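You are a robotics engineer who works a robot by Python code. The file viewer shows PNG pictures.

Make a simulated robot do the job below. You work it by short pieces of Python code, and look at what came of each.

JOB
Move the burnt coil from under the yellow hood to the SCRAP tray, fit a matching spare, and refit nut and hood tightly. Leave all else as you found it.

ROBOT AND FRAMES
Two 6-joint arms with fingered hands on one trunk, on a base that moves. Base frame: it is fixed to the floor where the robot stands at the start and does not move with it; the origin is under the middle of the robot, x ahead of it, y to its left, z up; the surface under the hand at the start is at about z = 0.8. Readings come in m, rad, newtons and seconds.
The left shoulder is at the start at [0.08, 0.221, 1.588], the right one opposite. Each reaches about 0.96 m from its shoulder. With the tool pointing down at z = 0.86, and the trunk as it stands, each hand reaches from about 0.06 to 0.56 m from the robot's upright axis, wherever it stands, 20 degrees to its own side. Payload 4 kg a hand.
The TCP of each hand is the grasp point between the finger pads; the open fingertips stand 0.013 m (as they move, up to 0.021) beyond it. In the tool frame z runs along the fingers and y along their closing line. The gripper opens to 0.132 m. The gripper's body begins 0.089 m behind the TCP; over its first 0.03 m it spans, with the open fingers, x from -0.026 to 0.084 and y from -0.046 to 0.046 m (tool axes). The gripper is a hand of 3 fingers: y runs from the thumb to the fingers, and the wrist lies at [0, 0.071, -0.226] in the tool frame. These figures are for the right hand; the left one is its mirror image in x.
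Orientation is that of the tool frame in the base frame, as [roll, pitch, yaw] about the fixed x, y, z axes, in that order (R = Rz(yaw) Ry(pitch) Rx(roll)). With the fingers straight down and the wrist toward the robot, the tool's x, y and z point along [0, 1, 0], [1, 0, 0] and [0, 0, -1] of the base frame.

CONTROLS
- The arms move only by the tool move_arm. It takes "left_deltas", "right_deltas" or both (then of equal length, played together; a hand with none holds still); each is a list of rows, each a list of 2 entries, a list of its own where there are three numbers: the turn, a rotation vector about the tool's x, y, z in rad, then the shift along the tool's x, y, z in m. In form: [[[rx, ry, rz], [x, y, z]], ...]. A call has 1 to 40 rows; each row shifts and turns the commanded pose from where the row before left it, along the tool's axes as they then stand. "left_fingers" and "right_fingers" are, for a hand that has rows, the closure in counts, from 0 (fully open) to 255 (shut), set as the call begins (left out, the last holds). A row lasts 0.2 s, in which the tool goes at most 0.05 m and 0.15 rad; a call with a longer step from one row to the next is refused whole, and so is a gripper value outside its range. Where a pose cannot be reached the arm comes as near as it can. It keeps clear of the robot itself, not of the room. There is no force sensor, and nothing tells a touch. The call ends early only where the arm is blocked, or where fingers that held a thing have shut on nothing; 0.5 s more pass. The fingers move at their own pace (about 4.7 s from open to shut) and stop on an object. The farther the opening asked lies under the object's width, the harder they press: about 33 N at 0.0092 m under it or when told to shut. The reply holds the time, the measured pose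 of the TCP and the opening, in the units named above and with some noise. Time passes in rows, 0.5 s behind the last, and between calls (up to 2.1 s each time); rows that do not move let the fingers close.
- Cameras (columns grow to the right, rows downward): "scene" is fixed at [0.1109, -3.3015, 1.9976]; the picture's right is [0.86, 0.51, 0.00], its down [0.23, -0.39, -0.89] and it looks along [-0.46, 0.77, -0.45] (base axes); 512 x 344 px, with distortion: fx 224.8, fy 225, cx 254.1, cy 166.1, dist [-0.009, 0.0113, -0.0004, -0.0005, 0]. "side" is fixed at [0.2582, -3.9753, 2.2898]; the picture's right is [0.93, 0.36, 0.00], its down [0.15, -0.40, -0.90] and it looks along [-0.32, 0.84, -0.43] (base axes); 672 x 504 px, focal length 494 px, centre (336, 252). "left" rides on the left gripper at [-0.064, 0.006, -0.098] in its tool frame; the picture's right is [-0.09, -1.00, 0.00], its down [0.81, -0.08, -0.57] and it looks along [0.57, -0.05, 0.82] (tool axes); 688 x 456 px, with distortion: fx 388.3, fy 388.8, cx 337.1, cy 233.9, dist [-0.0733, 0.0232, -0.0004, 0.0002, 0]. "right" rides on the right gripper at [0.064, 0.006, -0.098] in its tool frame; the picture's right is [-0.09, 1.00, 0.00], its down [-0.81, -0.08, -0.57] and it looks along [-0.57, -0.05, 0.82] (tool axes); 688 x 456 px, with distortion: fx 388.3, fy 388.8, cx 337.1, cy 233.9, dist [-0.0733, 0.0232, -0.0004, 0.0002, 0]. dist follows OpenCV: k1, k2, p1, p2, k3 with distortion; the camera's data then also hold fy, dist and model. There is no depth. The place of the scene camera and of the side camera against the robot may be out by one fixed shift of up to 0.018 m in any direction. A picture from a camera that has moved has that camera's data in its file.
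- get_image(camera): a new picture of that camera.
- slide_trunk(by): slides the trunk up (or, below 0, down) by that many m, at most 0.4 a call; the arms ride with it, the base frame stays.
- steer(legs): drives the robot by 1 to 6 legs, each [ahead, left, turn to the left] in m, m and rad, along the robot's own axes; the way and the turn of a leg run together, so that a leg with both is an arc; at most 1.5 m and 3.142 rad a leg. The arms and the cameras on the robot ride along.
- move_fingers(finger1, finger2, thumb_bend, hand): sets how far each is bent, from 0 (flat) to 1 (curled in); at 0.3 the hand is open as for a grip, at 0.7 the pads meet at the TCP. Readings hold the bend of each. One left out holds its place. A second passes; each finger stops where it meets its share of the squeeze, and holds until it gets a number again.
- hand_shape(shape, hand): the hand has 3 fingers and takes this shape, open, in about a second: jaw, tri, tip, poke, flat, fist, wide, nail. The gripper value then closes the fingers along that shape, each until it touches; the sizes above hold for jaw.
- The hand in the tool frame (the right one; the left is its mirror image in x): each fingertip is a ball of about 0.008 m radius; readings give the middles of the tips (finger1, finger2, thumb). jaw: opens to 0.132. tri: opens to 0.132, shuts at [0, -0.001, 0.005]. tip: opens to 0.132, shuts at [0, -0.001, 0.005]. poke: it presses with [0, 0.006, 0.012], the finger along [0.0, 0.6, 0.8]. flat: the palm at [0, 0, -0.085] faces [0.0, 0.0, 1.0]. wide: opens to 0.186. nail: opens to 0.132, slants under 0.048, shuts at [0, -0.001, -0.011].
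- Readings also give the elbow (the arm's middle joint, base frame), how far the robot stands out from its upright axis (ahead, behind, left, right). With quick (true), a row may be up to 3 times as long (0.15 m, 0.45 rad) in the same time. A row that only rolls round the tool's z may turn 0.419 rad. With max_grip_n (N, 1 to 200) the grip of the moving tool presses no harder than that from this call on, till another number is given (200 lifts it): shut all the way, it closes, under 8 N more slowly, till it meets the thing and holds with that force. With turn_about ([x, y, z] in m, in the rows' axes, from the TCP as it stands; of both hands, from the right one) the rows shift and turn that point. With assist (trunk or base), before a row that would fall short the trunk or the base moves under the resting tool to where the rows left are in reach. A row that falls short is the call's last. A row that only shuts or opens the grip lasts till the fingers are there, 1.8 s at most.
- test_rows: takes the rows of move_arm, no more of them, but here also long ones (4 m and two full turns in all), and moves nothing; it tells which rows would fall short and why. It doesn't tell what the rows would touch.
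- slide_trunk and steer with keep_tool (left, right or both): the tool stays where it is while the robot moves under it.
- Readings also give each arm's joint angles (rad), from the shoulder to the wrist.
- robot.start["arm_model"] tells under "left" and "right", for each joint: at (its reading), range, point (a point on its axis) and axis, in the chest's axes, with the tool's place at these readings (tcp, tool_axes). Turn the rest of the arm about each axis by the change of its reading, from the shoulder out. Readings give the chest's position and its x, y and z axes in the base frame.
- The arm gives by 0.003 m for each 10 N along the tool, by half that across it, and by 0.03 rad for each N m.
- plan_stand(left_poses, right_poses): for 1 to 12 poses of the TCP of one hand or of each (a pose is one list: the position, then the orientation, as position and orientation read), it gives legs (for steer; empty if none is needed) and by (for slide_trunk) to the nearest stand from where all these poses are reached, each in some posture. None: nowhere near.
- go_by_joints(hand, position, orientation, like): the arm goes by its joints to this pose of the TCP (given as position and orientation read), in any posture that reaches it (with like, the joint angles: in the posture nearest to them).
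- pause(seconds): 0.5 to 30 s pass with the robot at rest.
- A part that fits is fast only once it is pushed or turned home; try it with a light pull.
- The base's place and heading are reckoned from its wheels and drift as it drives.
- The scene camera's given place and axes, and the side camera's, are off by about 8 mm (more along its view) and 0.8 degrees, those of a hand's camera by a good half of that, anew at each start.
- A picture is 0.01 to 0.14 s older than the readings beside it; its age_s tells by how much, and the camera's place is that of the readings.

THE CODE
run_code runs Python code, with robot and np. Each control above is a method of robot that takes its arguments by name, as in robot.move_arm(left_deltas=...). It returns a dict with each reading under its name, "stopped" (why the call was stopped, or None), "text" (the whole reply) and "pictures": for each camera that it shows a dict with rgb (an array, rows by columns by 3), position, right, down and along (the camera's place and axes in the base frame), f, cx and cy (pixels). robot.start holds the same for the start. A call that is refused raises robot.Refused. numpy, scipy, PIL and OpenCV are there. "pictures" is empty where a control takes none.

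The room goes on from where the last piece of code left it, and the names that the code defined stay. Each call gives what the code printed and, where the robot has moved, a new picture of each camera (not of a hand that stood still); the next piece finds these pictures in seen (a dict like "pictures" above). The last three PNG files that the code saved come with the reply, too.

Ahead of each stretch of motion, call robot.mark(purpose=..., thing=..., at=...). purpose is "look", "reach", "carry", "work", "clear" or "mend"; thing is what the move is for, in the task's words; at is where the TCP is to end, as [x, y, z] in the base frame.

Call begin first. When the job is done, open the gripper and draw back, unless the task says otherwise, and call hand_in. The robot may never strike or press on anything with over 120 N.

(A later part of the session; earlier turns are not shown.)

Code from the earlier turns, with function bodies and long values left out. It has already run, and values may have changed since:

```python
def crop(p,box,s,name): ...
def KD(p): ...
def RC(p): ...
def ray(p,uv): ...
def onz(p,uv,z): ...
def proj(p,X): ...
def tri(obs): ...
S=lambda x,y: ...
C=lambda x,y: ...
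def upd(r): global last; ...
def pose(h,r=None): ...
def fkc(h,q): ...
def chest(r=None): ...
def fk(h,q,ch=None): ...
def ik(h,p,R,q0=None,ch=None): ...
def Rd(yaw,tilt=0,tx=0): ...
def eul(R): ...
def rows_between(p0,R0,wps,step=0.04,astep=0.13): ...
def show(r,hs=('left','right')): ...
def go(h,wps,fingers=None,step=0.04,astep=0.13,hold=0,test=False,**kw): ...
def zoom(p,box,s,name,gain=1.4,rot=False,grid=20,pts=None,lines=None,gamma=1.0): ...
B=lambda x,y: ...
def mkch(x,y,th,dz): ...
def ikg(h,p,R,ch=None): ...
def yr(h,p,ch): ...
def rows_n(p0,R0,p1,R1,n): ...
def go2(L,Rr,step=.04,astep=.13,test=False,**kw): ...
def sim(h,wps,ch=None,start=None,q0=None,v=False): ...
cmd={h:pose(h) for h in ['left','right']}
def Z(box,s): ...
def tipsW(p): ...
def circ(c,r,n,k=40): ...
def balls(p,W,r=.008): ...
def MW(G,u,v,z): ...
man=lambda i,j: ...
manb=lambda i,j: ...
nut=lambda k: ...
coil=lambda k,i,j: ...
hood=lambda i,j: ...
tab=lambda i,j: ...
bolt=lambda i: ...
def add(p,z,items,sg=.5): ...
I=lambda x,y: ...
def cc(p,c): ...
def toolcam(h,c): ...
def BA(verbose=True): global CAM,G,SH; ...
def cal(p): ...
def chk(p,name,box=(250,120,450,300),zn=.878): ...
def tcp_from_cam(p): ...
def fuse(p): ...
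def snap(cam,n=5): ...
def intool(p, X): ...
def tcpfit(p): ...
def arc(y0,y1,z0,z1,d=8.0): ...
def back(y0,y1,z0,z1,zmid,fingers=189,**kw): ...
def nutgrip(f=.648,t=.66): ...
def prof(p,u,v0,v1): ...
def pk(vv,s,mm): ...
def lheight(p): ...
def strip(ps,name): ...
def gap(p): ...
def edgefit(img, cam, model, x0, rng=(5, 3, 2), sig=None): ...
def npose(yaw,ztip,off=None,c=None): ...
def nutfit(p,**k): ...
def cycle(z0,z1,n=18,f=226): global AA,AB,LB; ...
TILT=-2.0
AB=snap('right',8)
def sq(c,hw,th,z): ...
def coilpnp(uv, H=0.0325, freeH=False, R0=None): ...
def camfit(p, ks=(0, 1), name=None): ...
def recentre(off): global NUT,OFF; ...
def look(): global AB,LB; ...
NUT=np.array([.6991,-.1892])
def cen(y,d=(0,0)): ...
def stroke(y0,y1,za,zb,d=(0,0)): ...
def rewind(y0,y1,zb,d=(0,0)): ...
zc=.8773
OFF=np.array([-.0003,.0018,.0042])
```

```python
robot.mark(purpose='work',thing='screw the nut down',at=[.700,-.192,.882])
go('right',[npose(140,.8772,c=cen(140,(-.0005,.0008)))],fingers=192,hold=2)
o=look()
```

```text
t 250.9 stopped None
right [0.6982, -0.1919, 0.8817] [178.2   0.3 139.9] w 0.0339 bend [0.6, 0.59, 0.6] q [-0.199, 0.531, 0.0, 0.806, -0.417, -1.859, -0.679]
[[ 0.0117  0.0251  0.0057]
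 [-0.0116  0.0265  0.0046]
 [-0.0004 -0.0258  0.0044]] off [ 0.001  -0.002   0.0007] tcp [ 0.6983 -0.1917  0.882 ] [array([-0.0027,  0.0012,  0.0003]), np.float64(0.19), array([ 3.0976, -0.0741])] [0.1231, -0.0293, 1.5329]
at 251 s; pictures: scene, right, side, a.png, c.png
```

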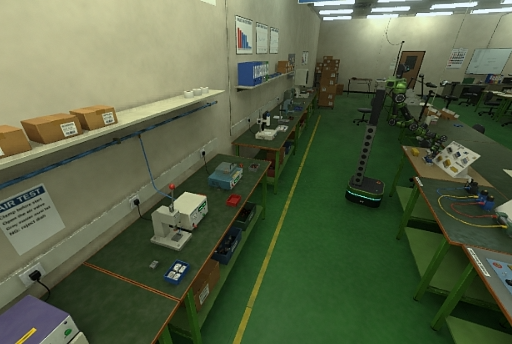

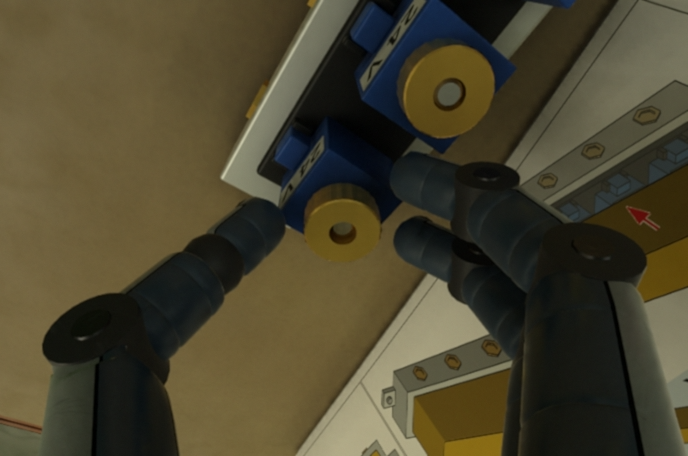

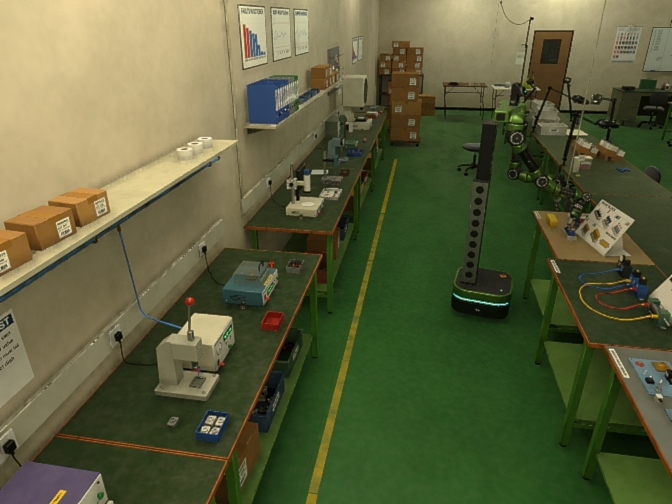

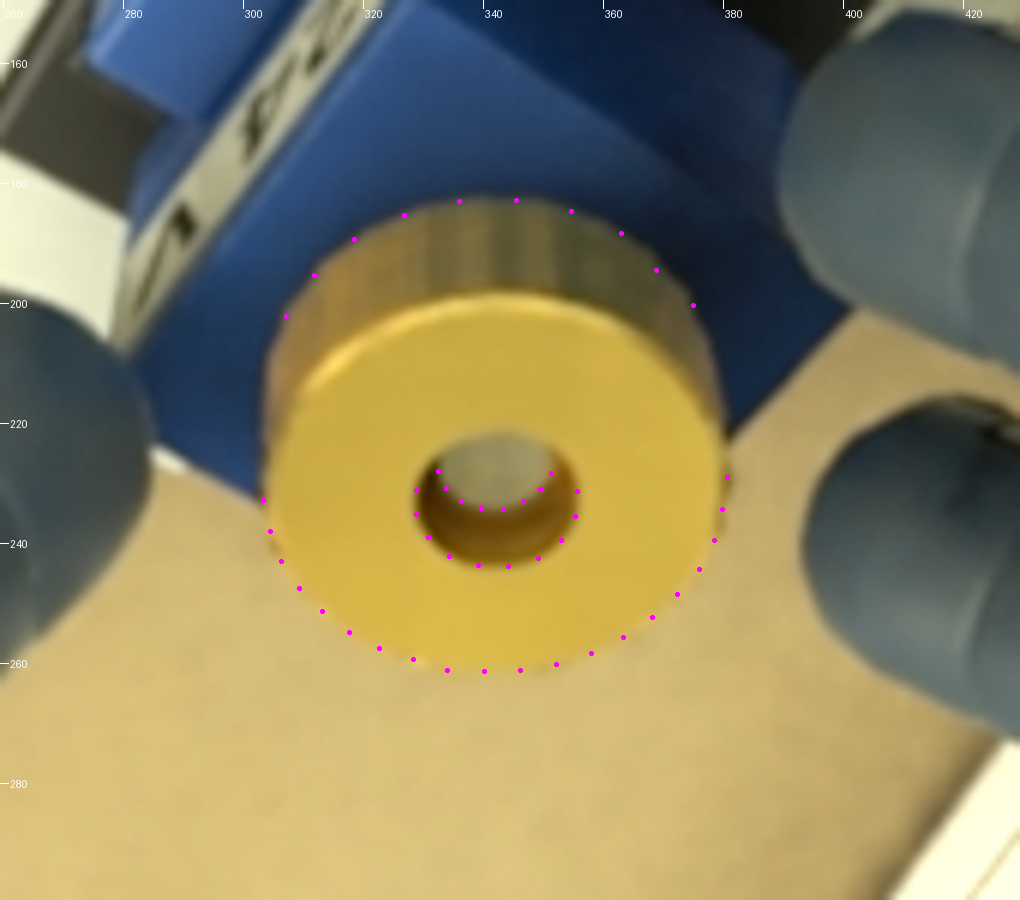

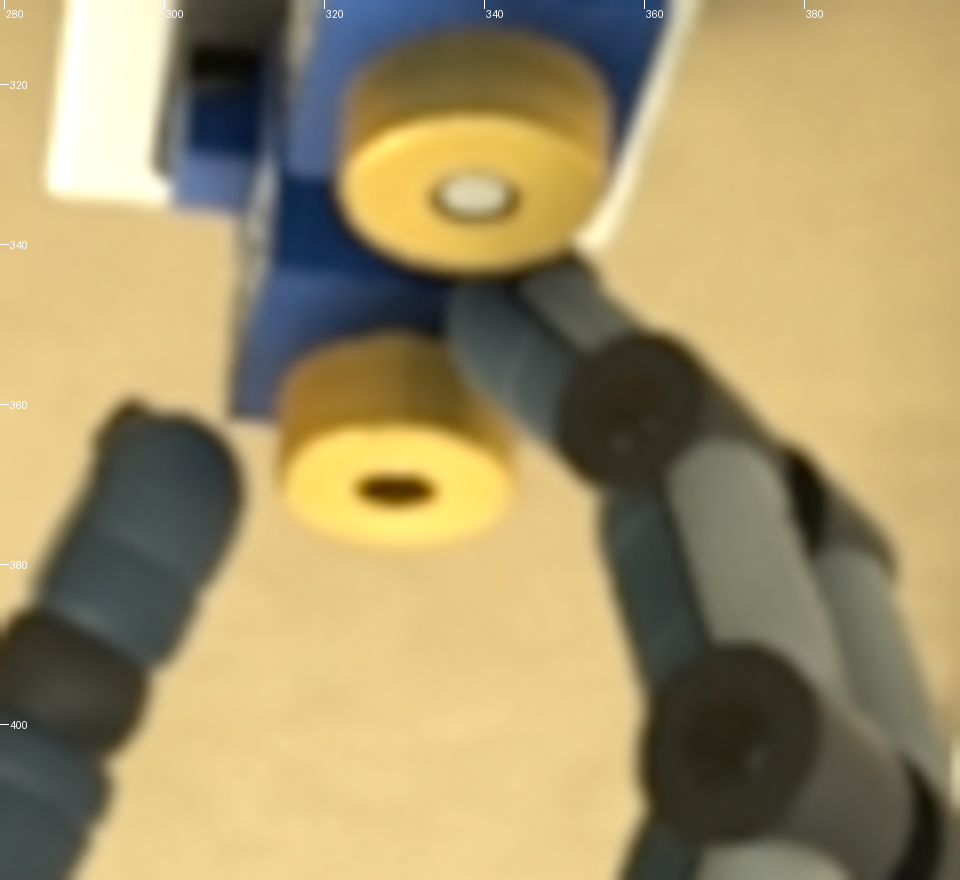

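```python
def cen(y,d=(0,0)): return np.array([np.interp(y,[-60,140,268],[.6997,.6998,.6993]),np.interp(y,[-60,140,268],[-.1902,-.1898,-.1896])])+d
go('right',[npose(140,.8768,c=cen(140))],fingers=230,hold=4,max_grip_n=8)
print(snap('right',1)['tips'])
go('right',stroke(140,-68,.8768,.8764),astep=.148)
o=look()
```

```text
t 252.2 stopped None
right [0.6986, -0.1941, 0.881] [178.3   0.2 139.9] w 0.02 bend [0.65, 0.65, 0.64] q [-0.195, 0.536, 0.0, 0.796, -0.417, -1.855, -0.682]
[[ 0.0115  0.017   0.0037]
 [-0.0113  0.0166  0.005 ]
 [ 0.0002 -0.018   0.0044]]
t 257.7 stopped None
right [0.7031, -0.1901, 0.8829] [178.4   0.3 -68.2] w 0.0156 bend [0.65, 0.67, 0.66] q [-0.08, 0.178, 0.0, 1.333, 0.246, -0.88, 2.751]
[[ 0.0119  0.0163  0.005 ]
 [-0.0118  0.0139  0.0041]
 [ 0.0002 -0.0152  0.0033]] off [0.0015 0.     0.0024] tcp [ 0.7032 -0.1897  0.8829] [array([0.0013, 0.0028, 0.0011]), np.float64(0.09), array([ 2.6099, -0.0282])] [0.1229, -0.0297, 1.5312]
at 258 s; pictures: scene, right, side, a.png, c.png
```

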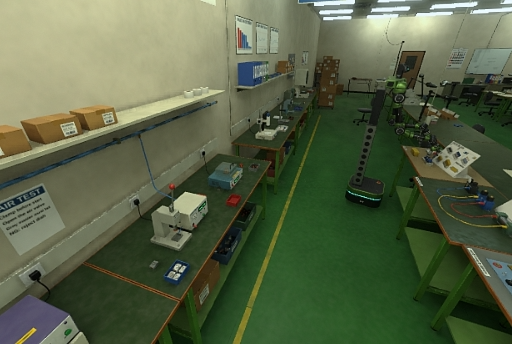

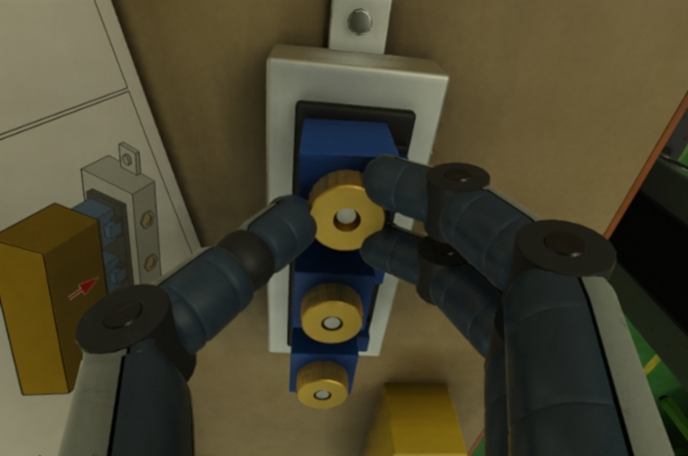

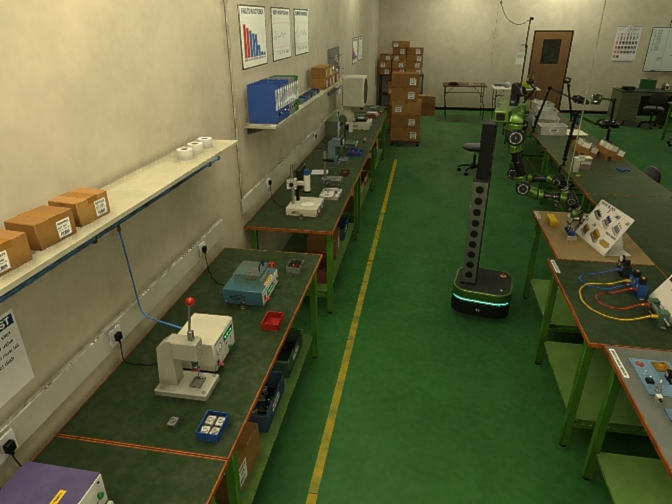

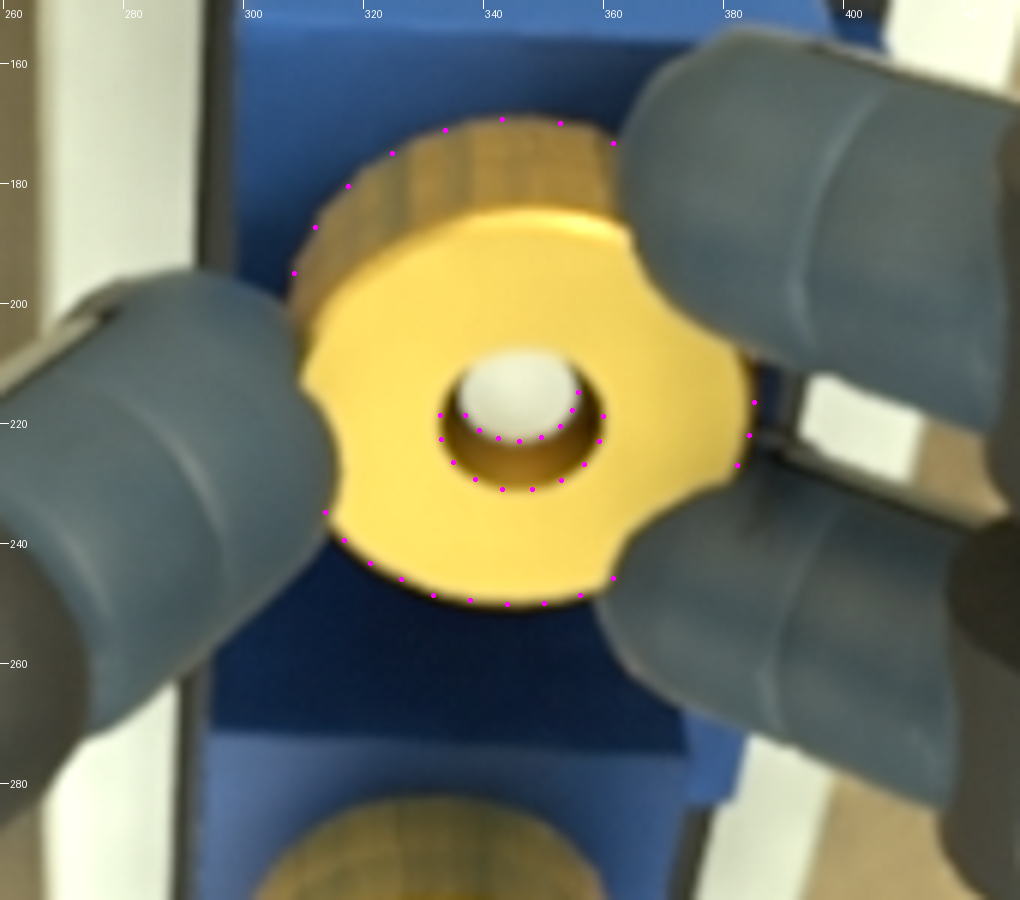

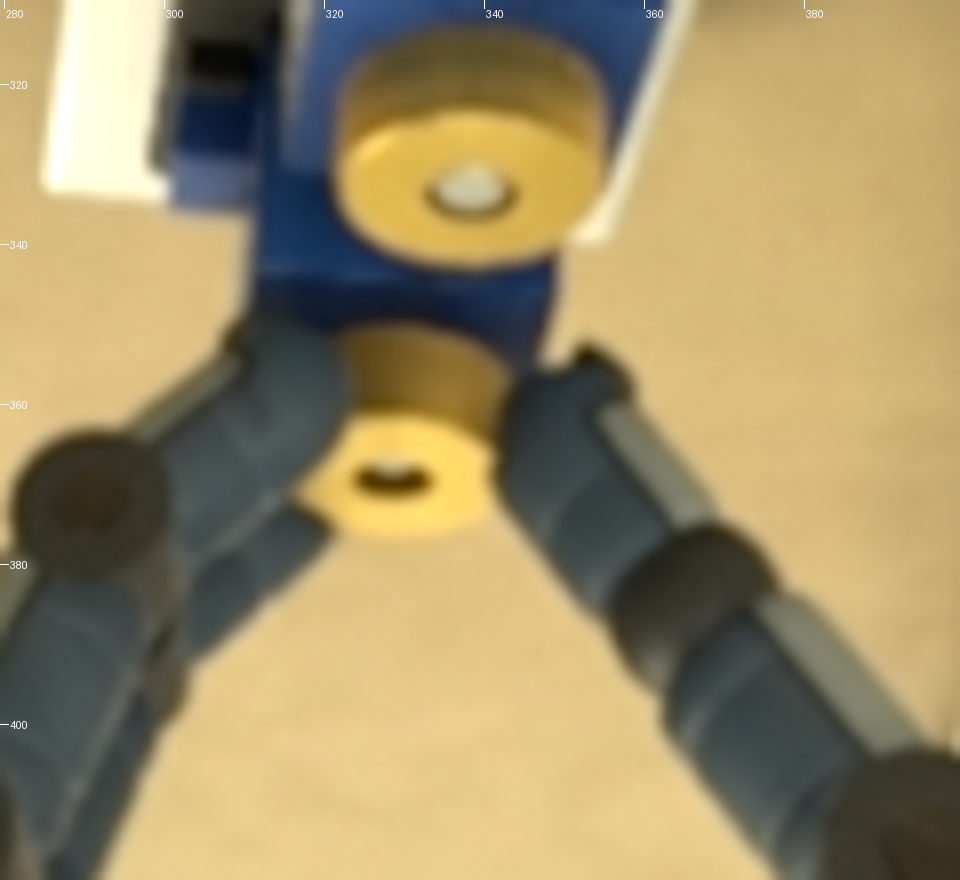

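```python
rewind(-68,268,.8765)
o=look()
n0=o[0]
# centre on the nut from this picture while the fingers close
R=cmd['right'][1];d=(R@np.array([n0[0]+.0008,n0[1]-.0020,0]))[:2];print('d',d)
```

```text
t 259.0 stopped None
right [0.702, -0.1919, 0.8816] [178.2   0.1 -68.2] w 0.0336 bend [0.6, 0.6, 0.6] q [-0.079, 0.178, 0.0, 1.335, 0.243, -0.883, 2.747]
t 267.7 stopped None
right [0.7034, -0.192, 0.8817] [178.1   0.2 -92.2] w 0.0335 bend [0.6, 0.6, 0.6] q [-0.136, 0.175, 0.0, 1.337, -0.141, -0.855, -2.908]
[[ 0.0118  0.0246  0.0052]
 [-0.0121  0.0246  0.0053]
 [-0.0001 -0.0259  0.0039]] off [ 0.0022 -0.0021  0.0011] tcp [ 0.7034 -0.192   0.8818] [array([-0.    ,  0.0022, -0.0002]), np.float64(0.23), array([2.5898, 0.0191])] [0.1232, -0.03, 1.5312]
d [-0.0002 -0.0008]
at 268 s; pictures: scene, right, side, a.png, c.png
```

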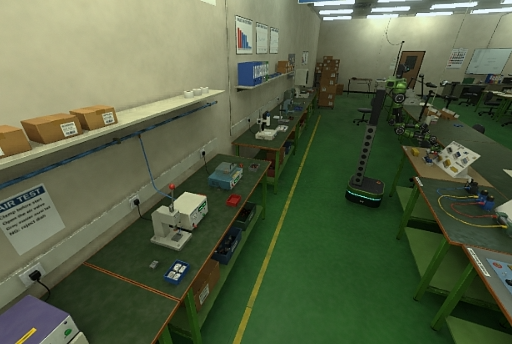

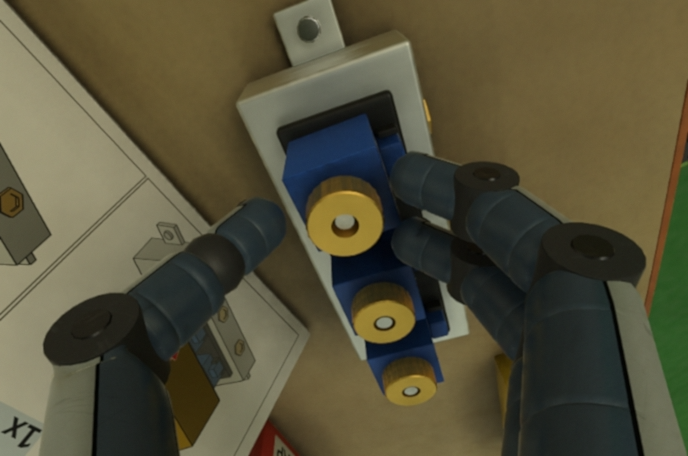

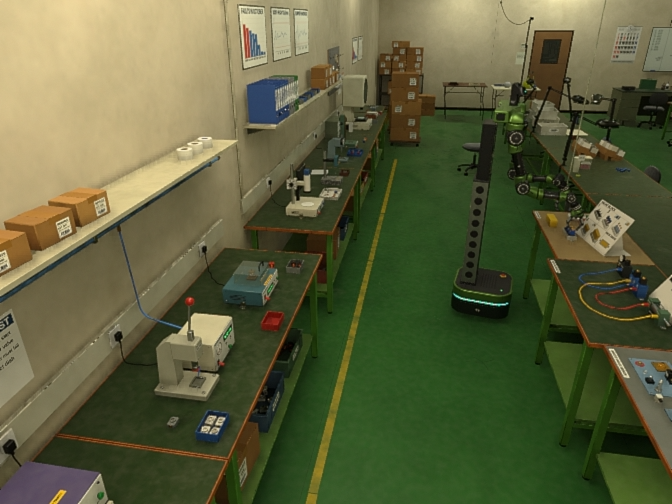

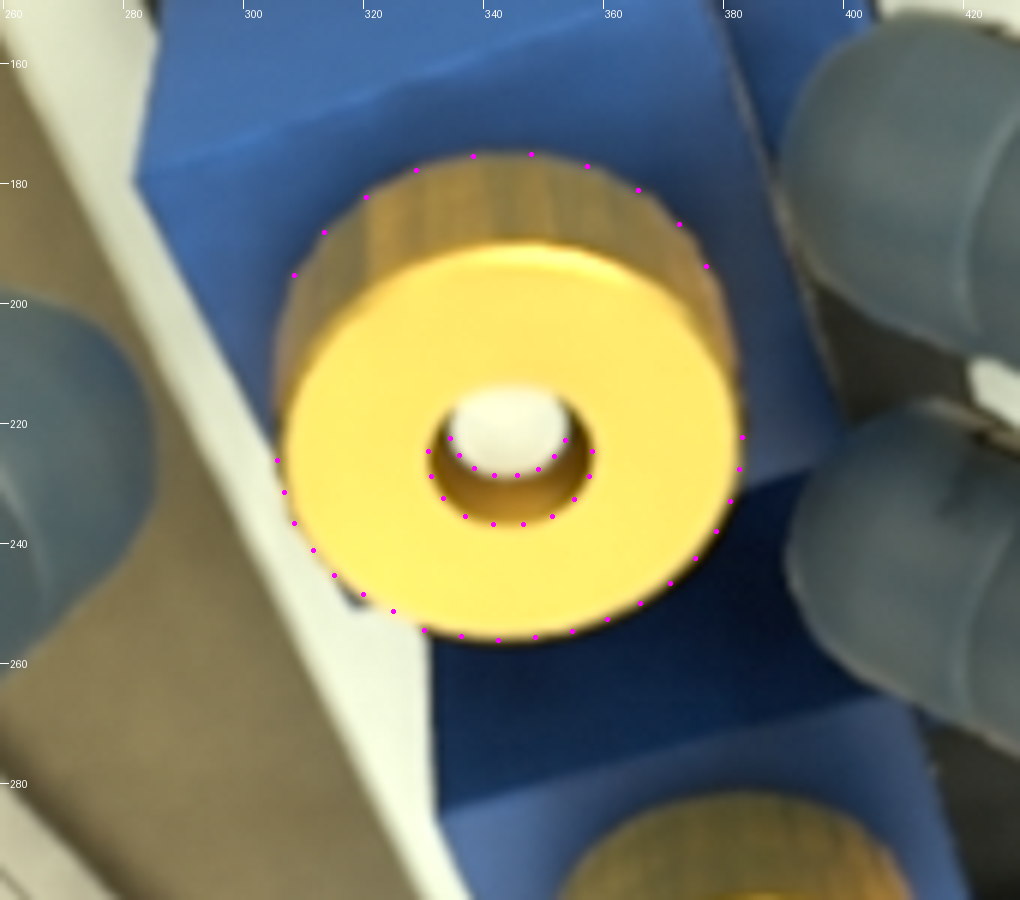

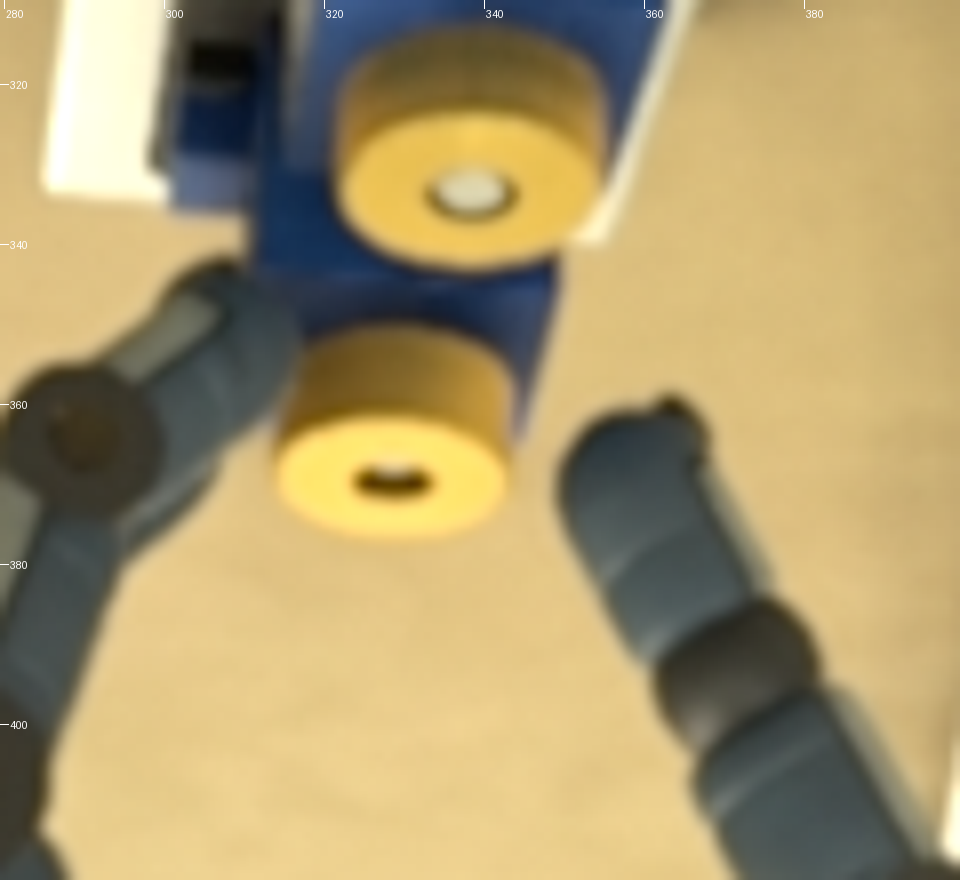

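```python
OFF=np.array([-.0010,.0018,.0042])
go('right',[npose(268,.8765,c=cen(268))],fingers=230,hold=5,max_grip_n=8)
print(snap('right',1)['tips'])
go('right',stroke(268,-68,.8765,.8758),astep=.148)
o=look()
```

```text
t 269.7 stopped None
right [0.7018, -0.1925, 0.8819] [178.2   0.2 -92.2] w 0.0169 bend [0.65, 0.65, 0.65] q [-0.134, 0.171, 0.0, 1.34, -0.14, -0.855, -2.909]
[[ 0.0116  0.0167  0.0052]
 [-0.0113  0.0172  0.0053]
 [-0.0001 -0.0161  0.0041]]
t 278.5 stopped None
right [0.7039, -0.1909, 0.8808] [177.9   0.3 -68.1] w 0.0168 bend [0.66, 0.66, 0.65] q [-0.079, 0.185, 0.0, 1.323, 0.244, -0.883, 2.747]
[[ 0.0125  0.0147  0.0051]
 [-0.0126  0.016   0.0052]
 [-0.0002 -0.0151  0.0025]] off [ 0.0022 -0.0003  0.002 ] tcp [ 0.704  -0.1907  0.8819] [array([-0.0005,  0.0028,  0.0012]), np.float64(0.2), array([ 1.4373, -0.008 ])] [0.1227, -0.0297, 1.5312]
at 279 s; pictures: scene, right, side, a.png, c.png
```

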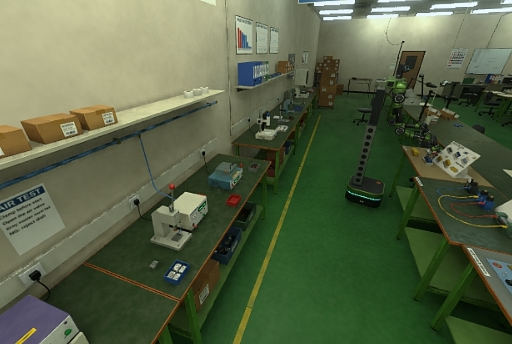

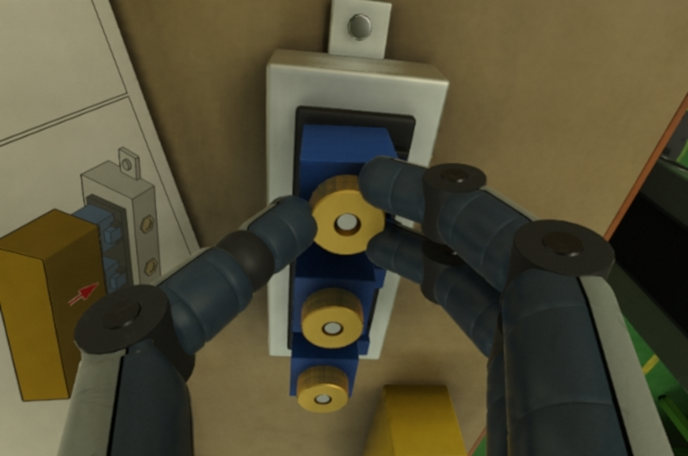

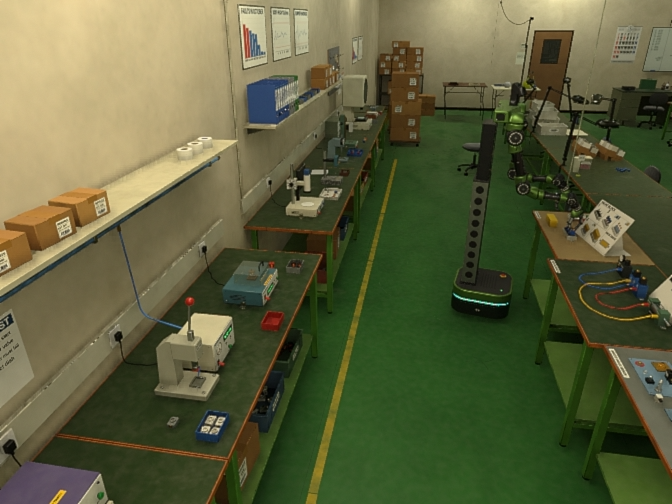

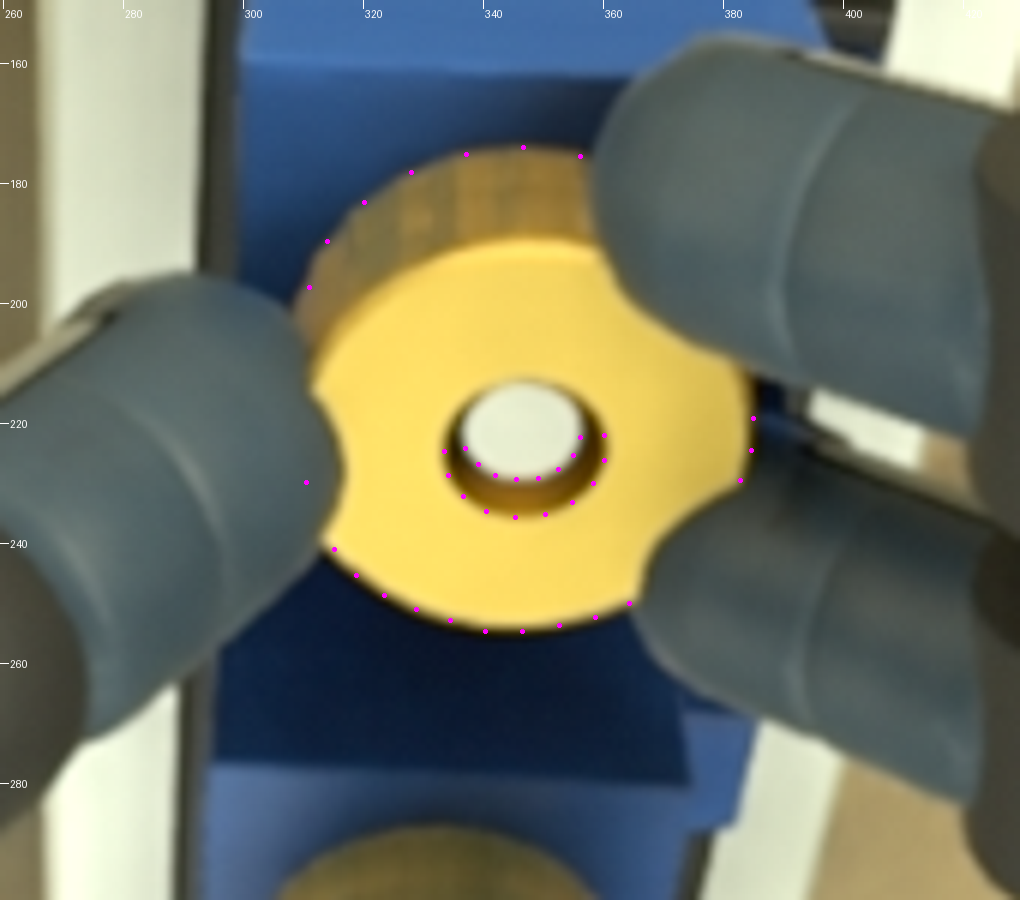

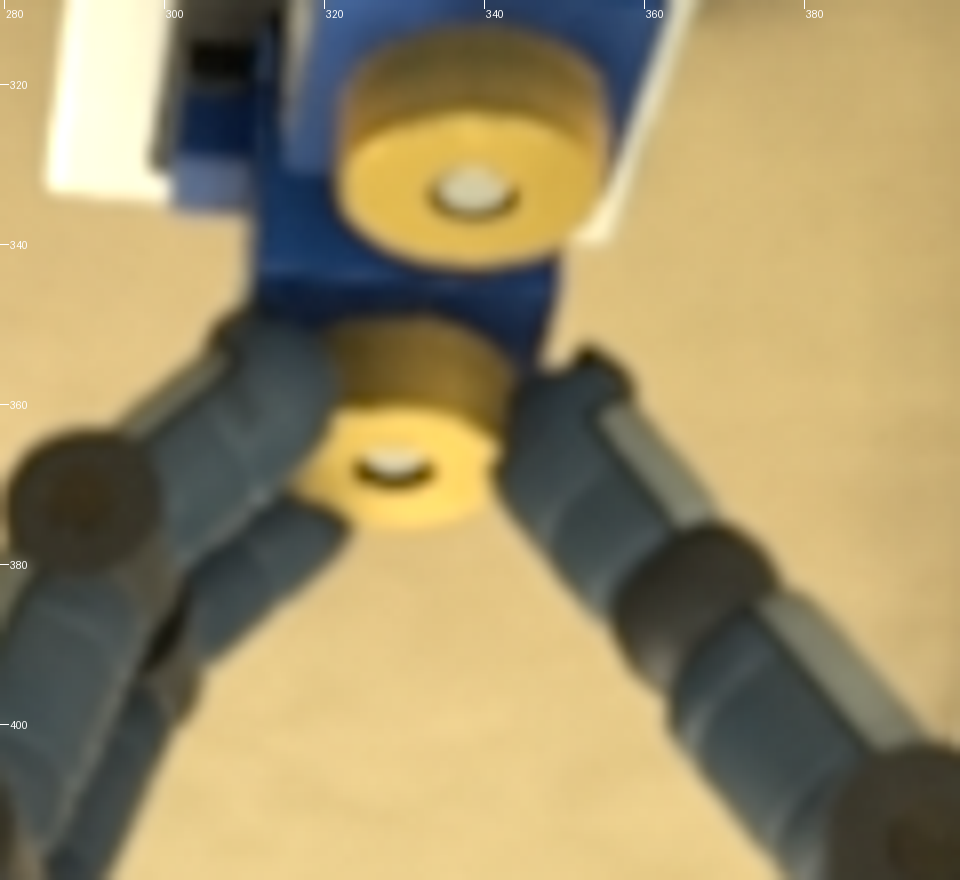

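```python
rewind(-68,268,.8757)
o=look();B0=AB
go('right',[],fingers=230,hold=1,max_grip_n=8)
print(snap('right',1)['tips'])
go('right',stroke(268,20,.8757,.8753),astep=.148)
o=look();B1=AB
```

```text
t 279.9 stopped None
right [0.7051, -0.1936, 0.882] [178.    0.  -68.1] w 0.0353 bend [0.6, 0.59, 0.6] q [-0.077, 0.185, 0.0, 1.323, 0.243, -0.88, 2.744]
t 288.4 stopped None
right [0.7055, -0.194, 0.8825] [177.8   0.1 -92.5] w 0.0352 bend [0.6, 0.6, 0.6] q [-0.136, 0.183, 0.0, 1.328, -0.145, -0.86, -2.904]
[[ 0.0121  0.0238  0.0052]
 [-0.0114  0.0252  0.0048]
 [ 0.0001 -0.025   0.004 ]] off [ 0.0049 -0.0023  0.0026] tcp [ 0.7061 -0.1929  0.8824] [array([-0.0008,  0.005 ,  0.0022]), np.float64(0.23), array([ 1.4399, -0.0017])] [0.1232, -0.0302, 1.5312]
t 290.2 stopped None
right [0.7045, -0.1938, 0.8811] [177.8   0.1 -92.6] w 0.0206 bend [0.65, 0.64, 0.65] q [-0.134, 0.182, 0.0, 1.328, -0.145, -0.86, -2.902]
[[ 0.0119  0.0174  0.0047]
 [-0.0121  0.0182  0.0049]
 [ 0.0002 -0.0147  0.0018]]
t 296.7 stopped None
right [0.7017, -0.1907, 0.8814] [178.2   0.5  19.9] w 0.0173 bend [0.68, 0.67, 0.64] q [0.0, 0.436, 0.0, 0.958, 0.62, -1.644, 1.194]
[[ 0.0129  0.0126  0.0046]
 [-0.0112  0.014   0.0045]
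 [ 0.0007 -0.0182  0.0045]] off [ 0.0018 -0.0027  0.0029] tcp [ 0.7018 -0.1906  0.8823] [array([-0.0015,  0.0002,  0.003 ]), np.float64(0.11), array([0.4072, 0.0201])] [0.1227, -0.0302, 1.5317]
at 297 s; pictures: scene, right, side, a.png, c.png
```

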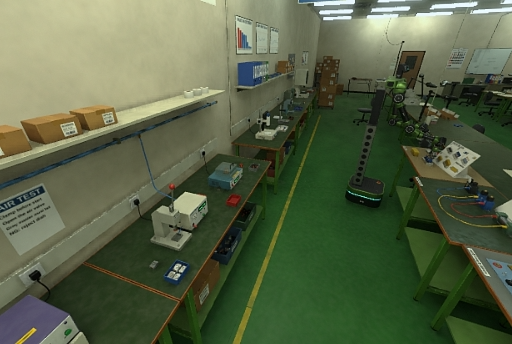

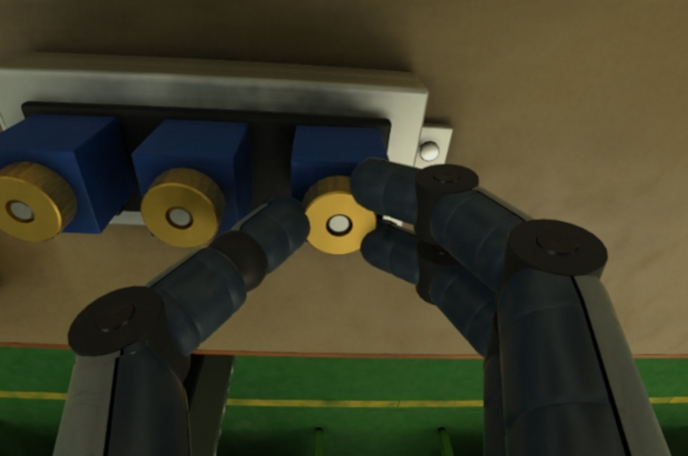

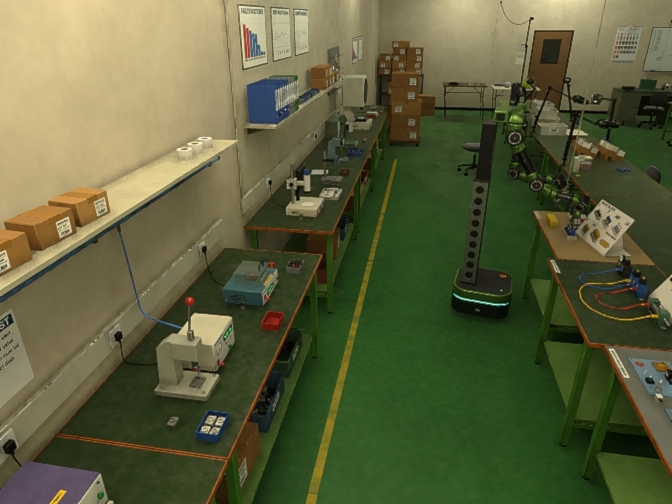

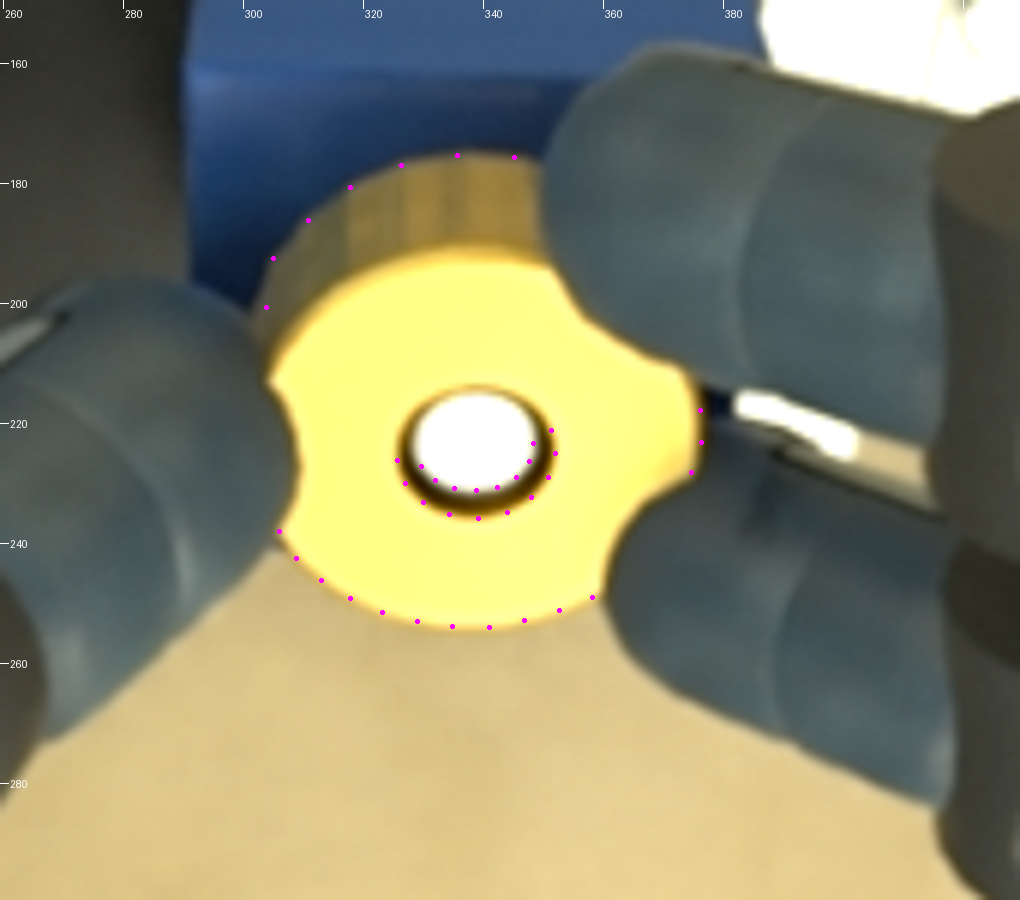

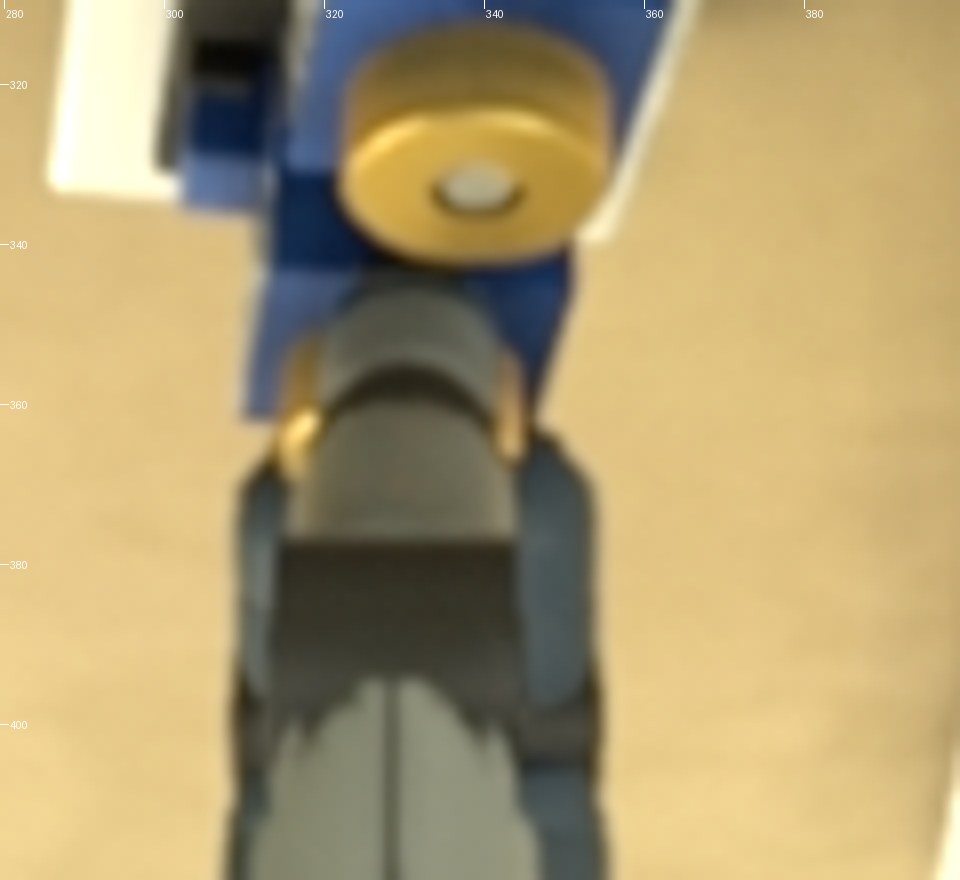

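```python
go('right',stroke(20,-68,.8753,.8747,d=(-.0005,0)),astep=.148)
o=look();B2=AB
```

```text
t 299.5 stopped None
right [0.7065, -0.1944, 0.8818] [178.2  -0.3 -68.4] w 0.0168 bend [0.69, 0.63, 0.66] q [-0.075, 0.187, 0.0, 1.319, 0.239, -0.874, 2.745]
[[ 0.0116  0.0111  0.0032]
 [-0.0122  0.0192  0.0057]
 [-0.0002 -0.0134  0.0022]] off [ 0.0053 -0.0039  0.003 ] tcp [ 0.7067 -0.1943  0.8819] [array([-0.0049,  0.0039,  0.0031]), np.float64(0.09), array([ 0.475 , -0.0349])] [0.1227, -0.0301, 1.5328]
at 299 s; pictures: scene, right, side, a.png, c.png
```

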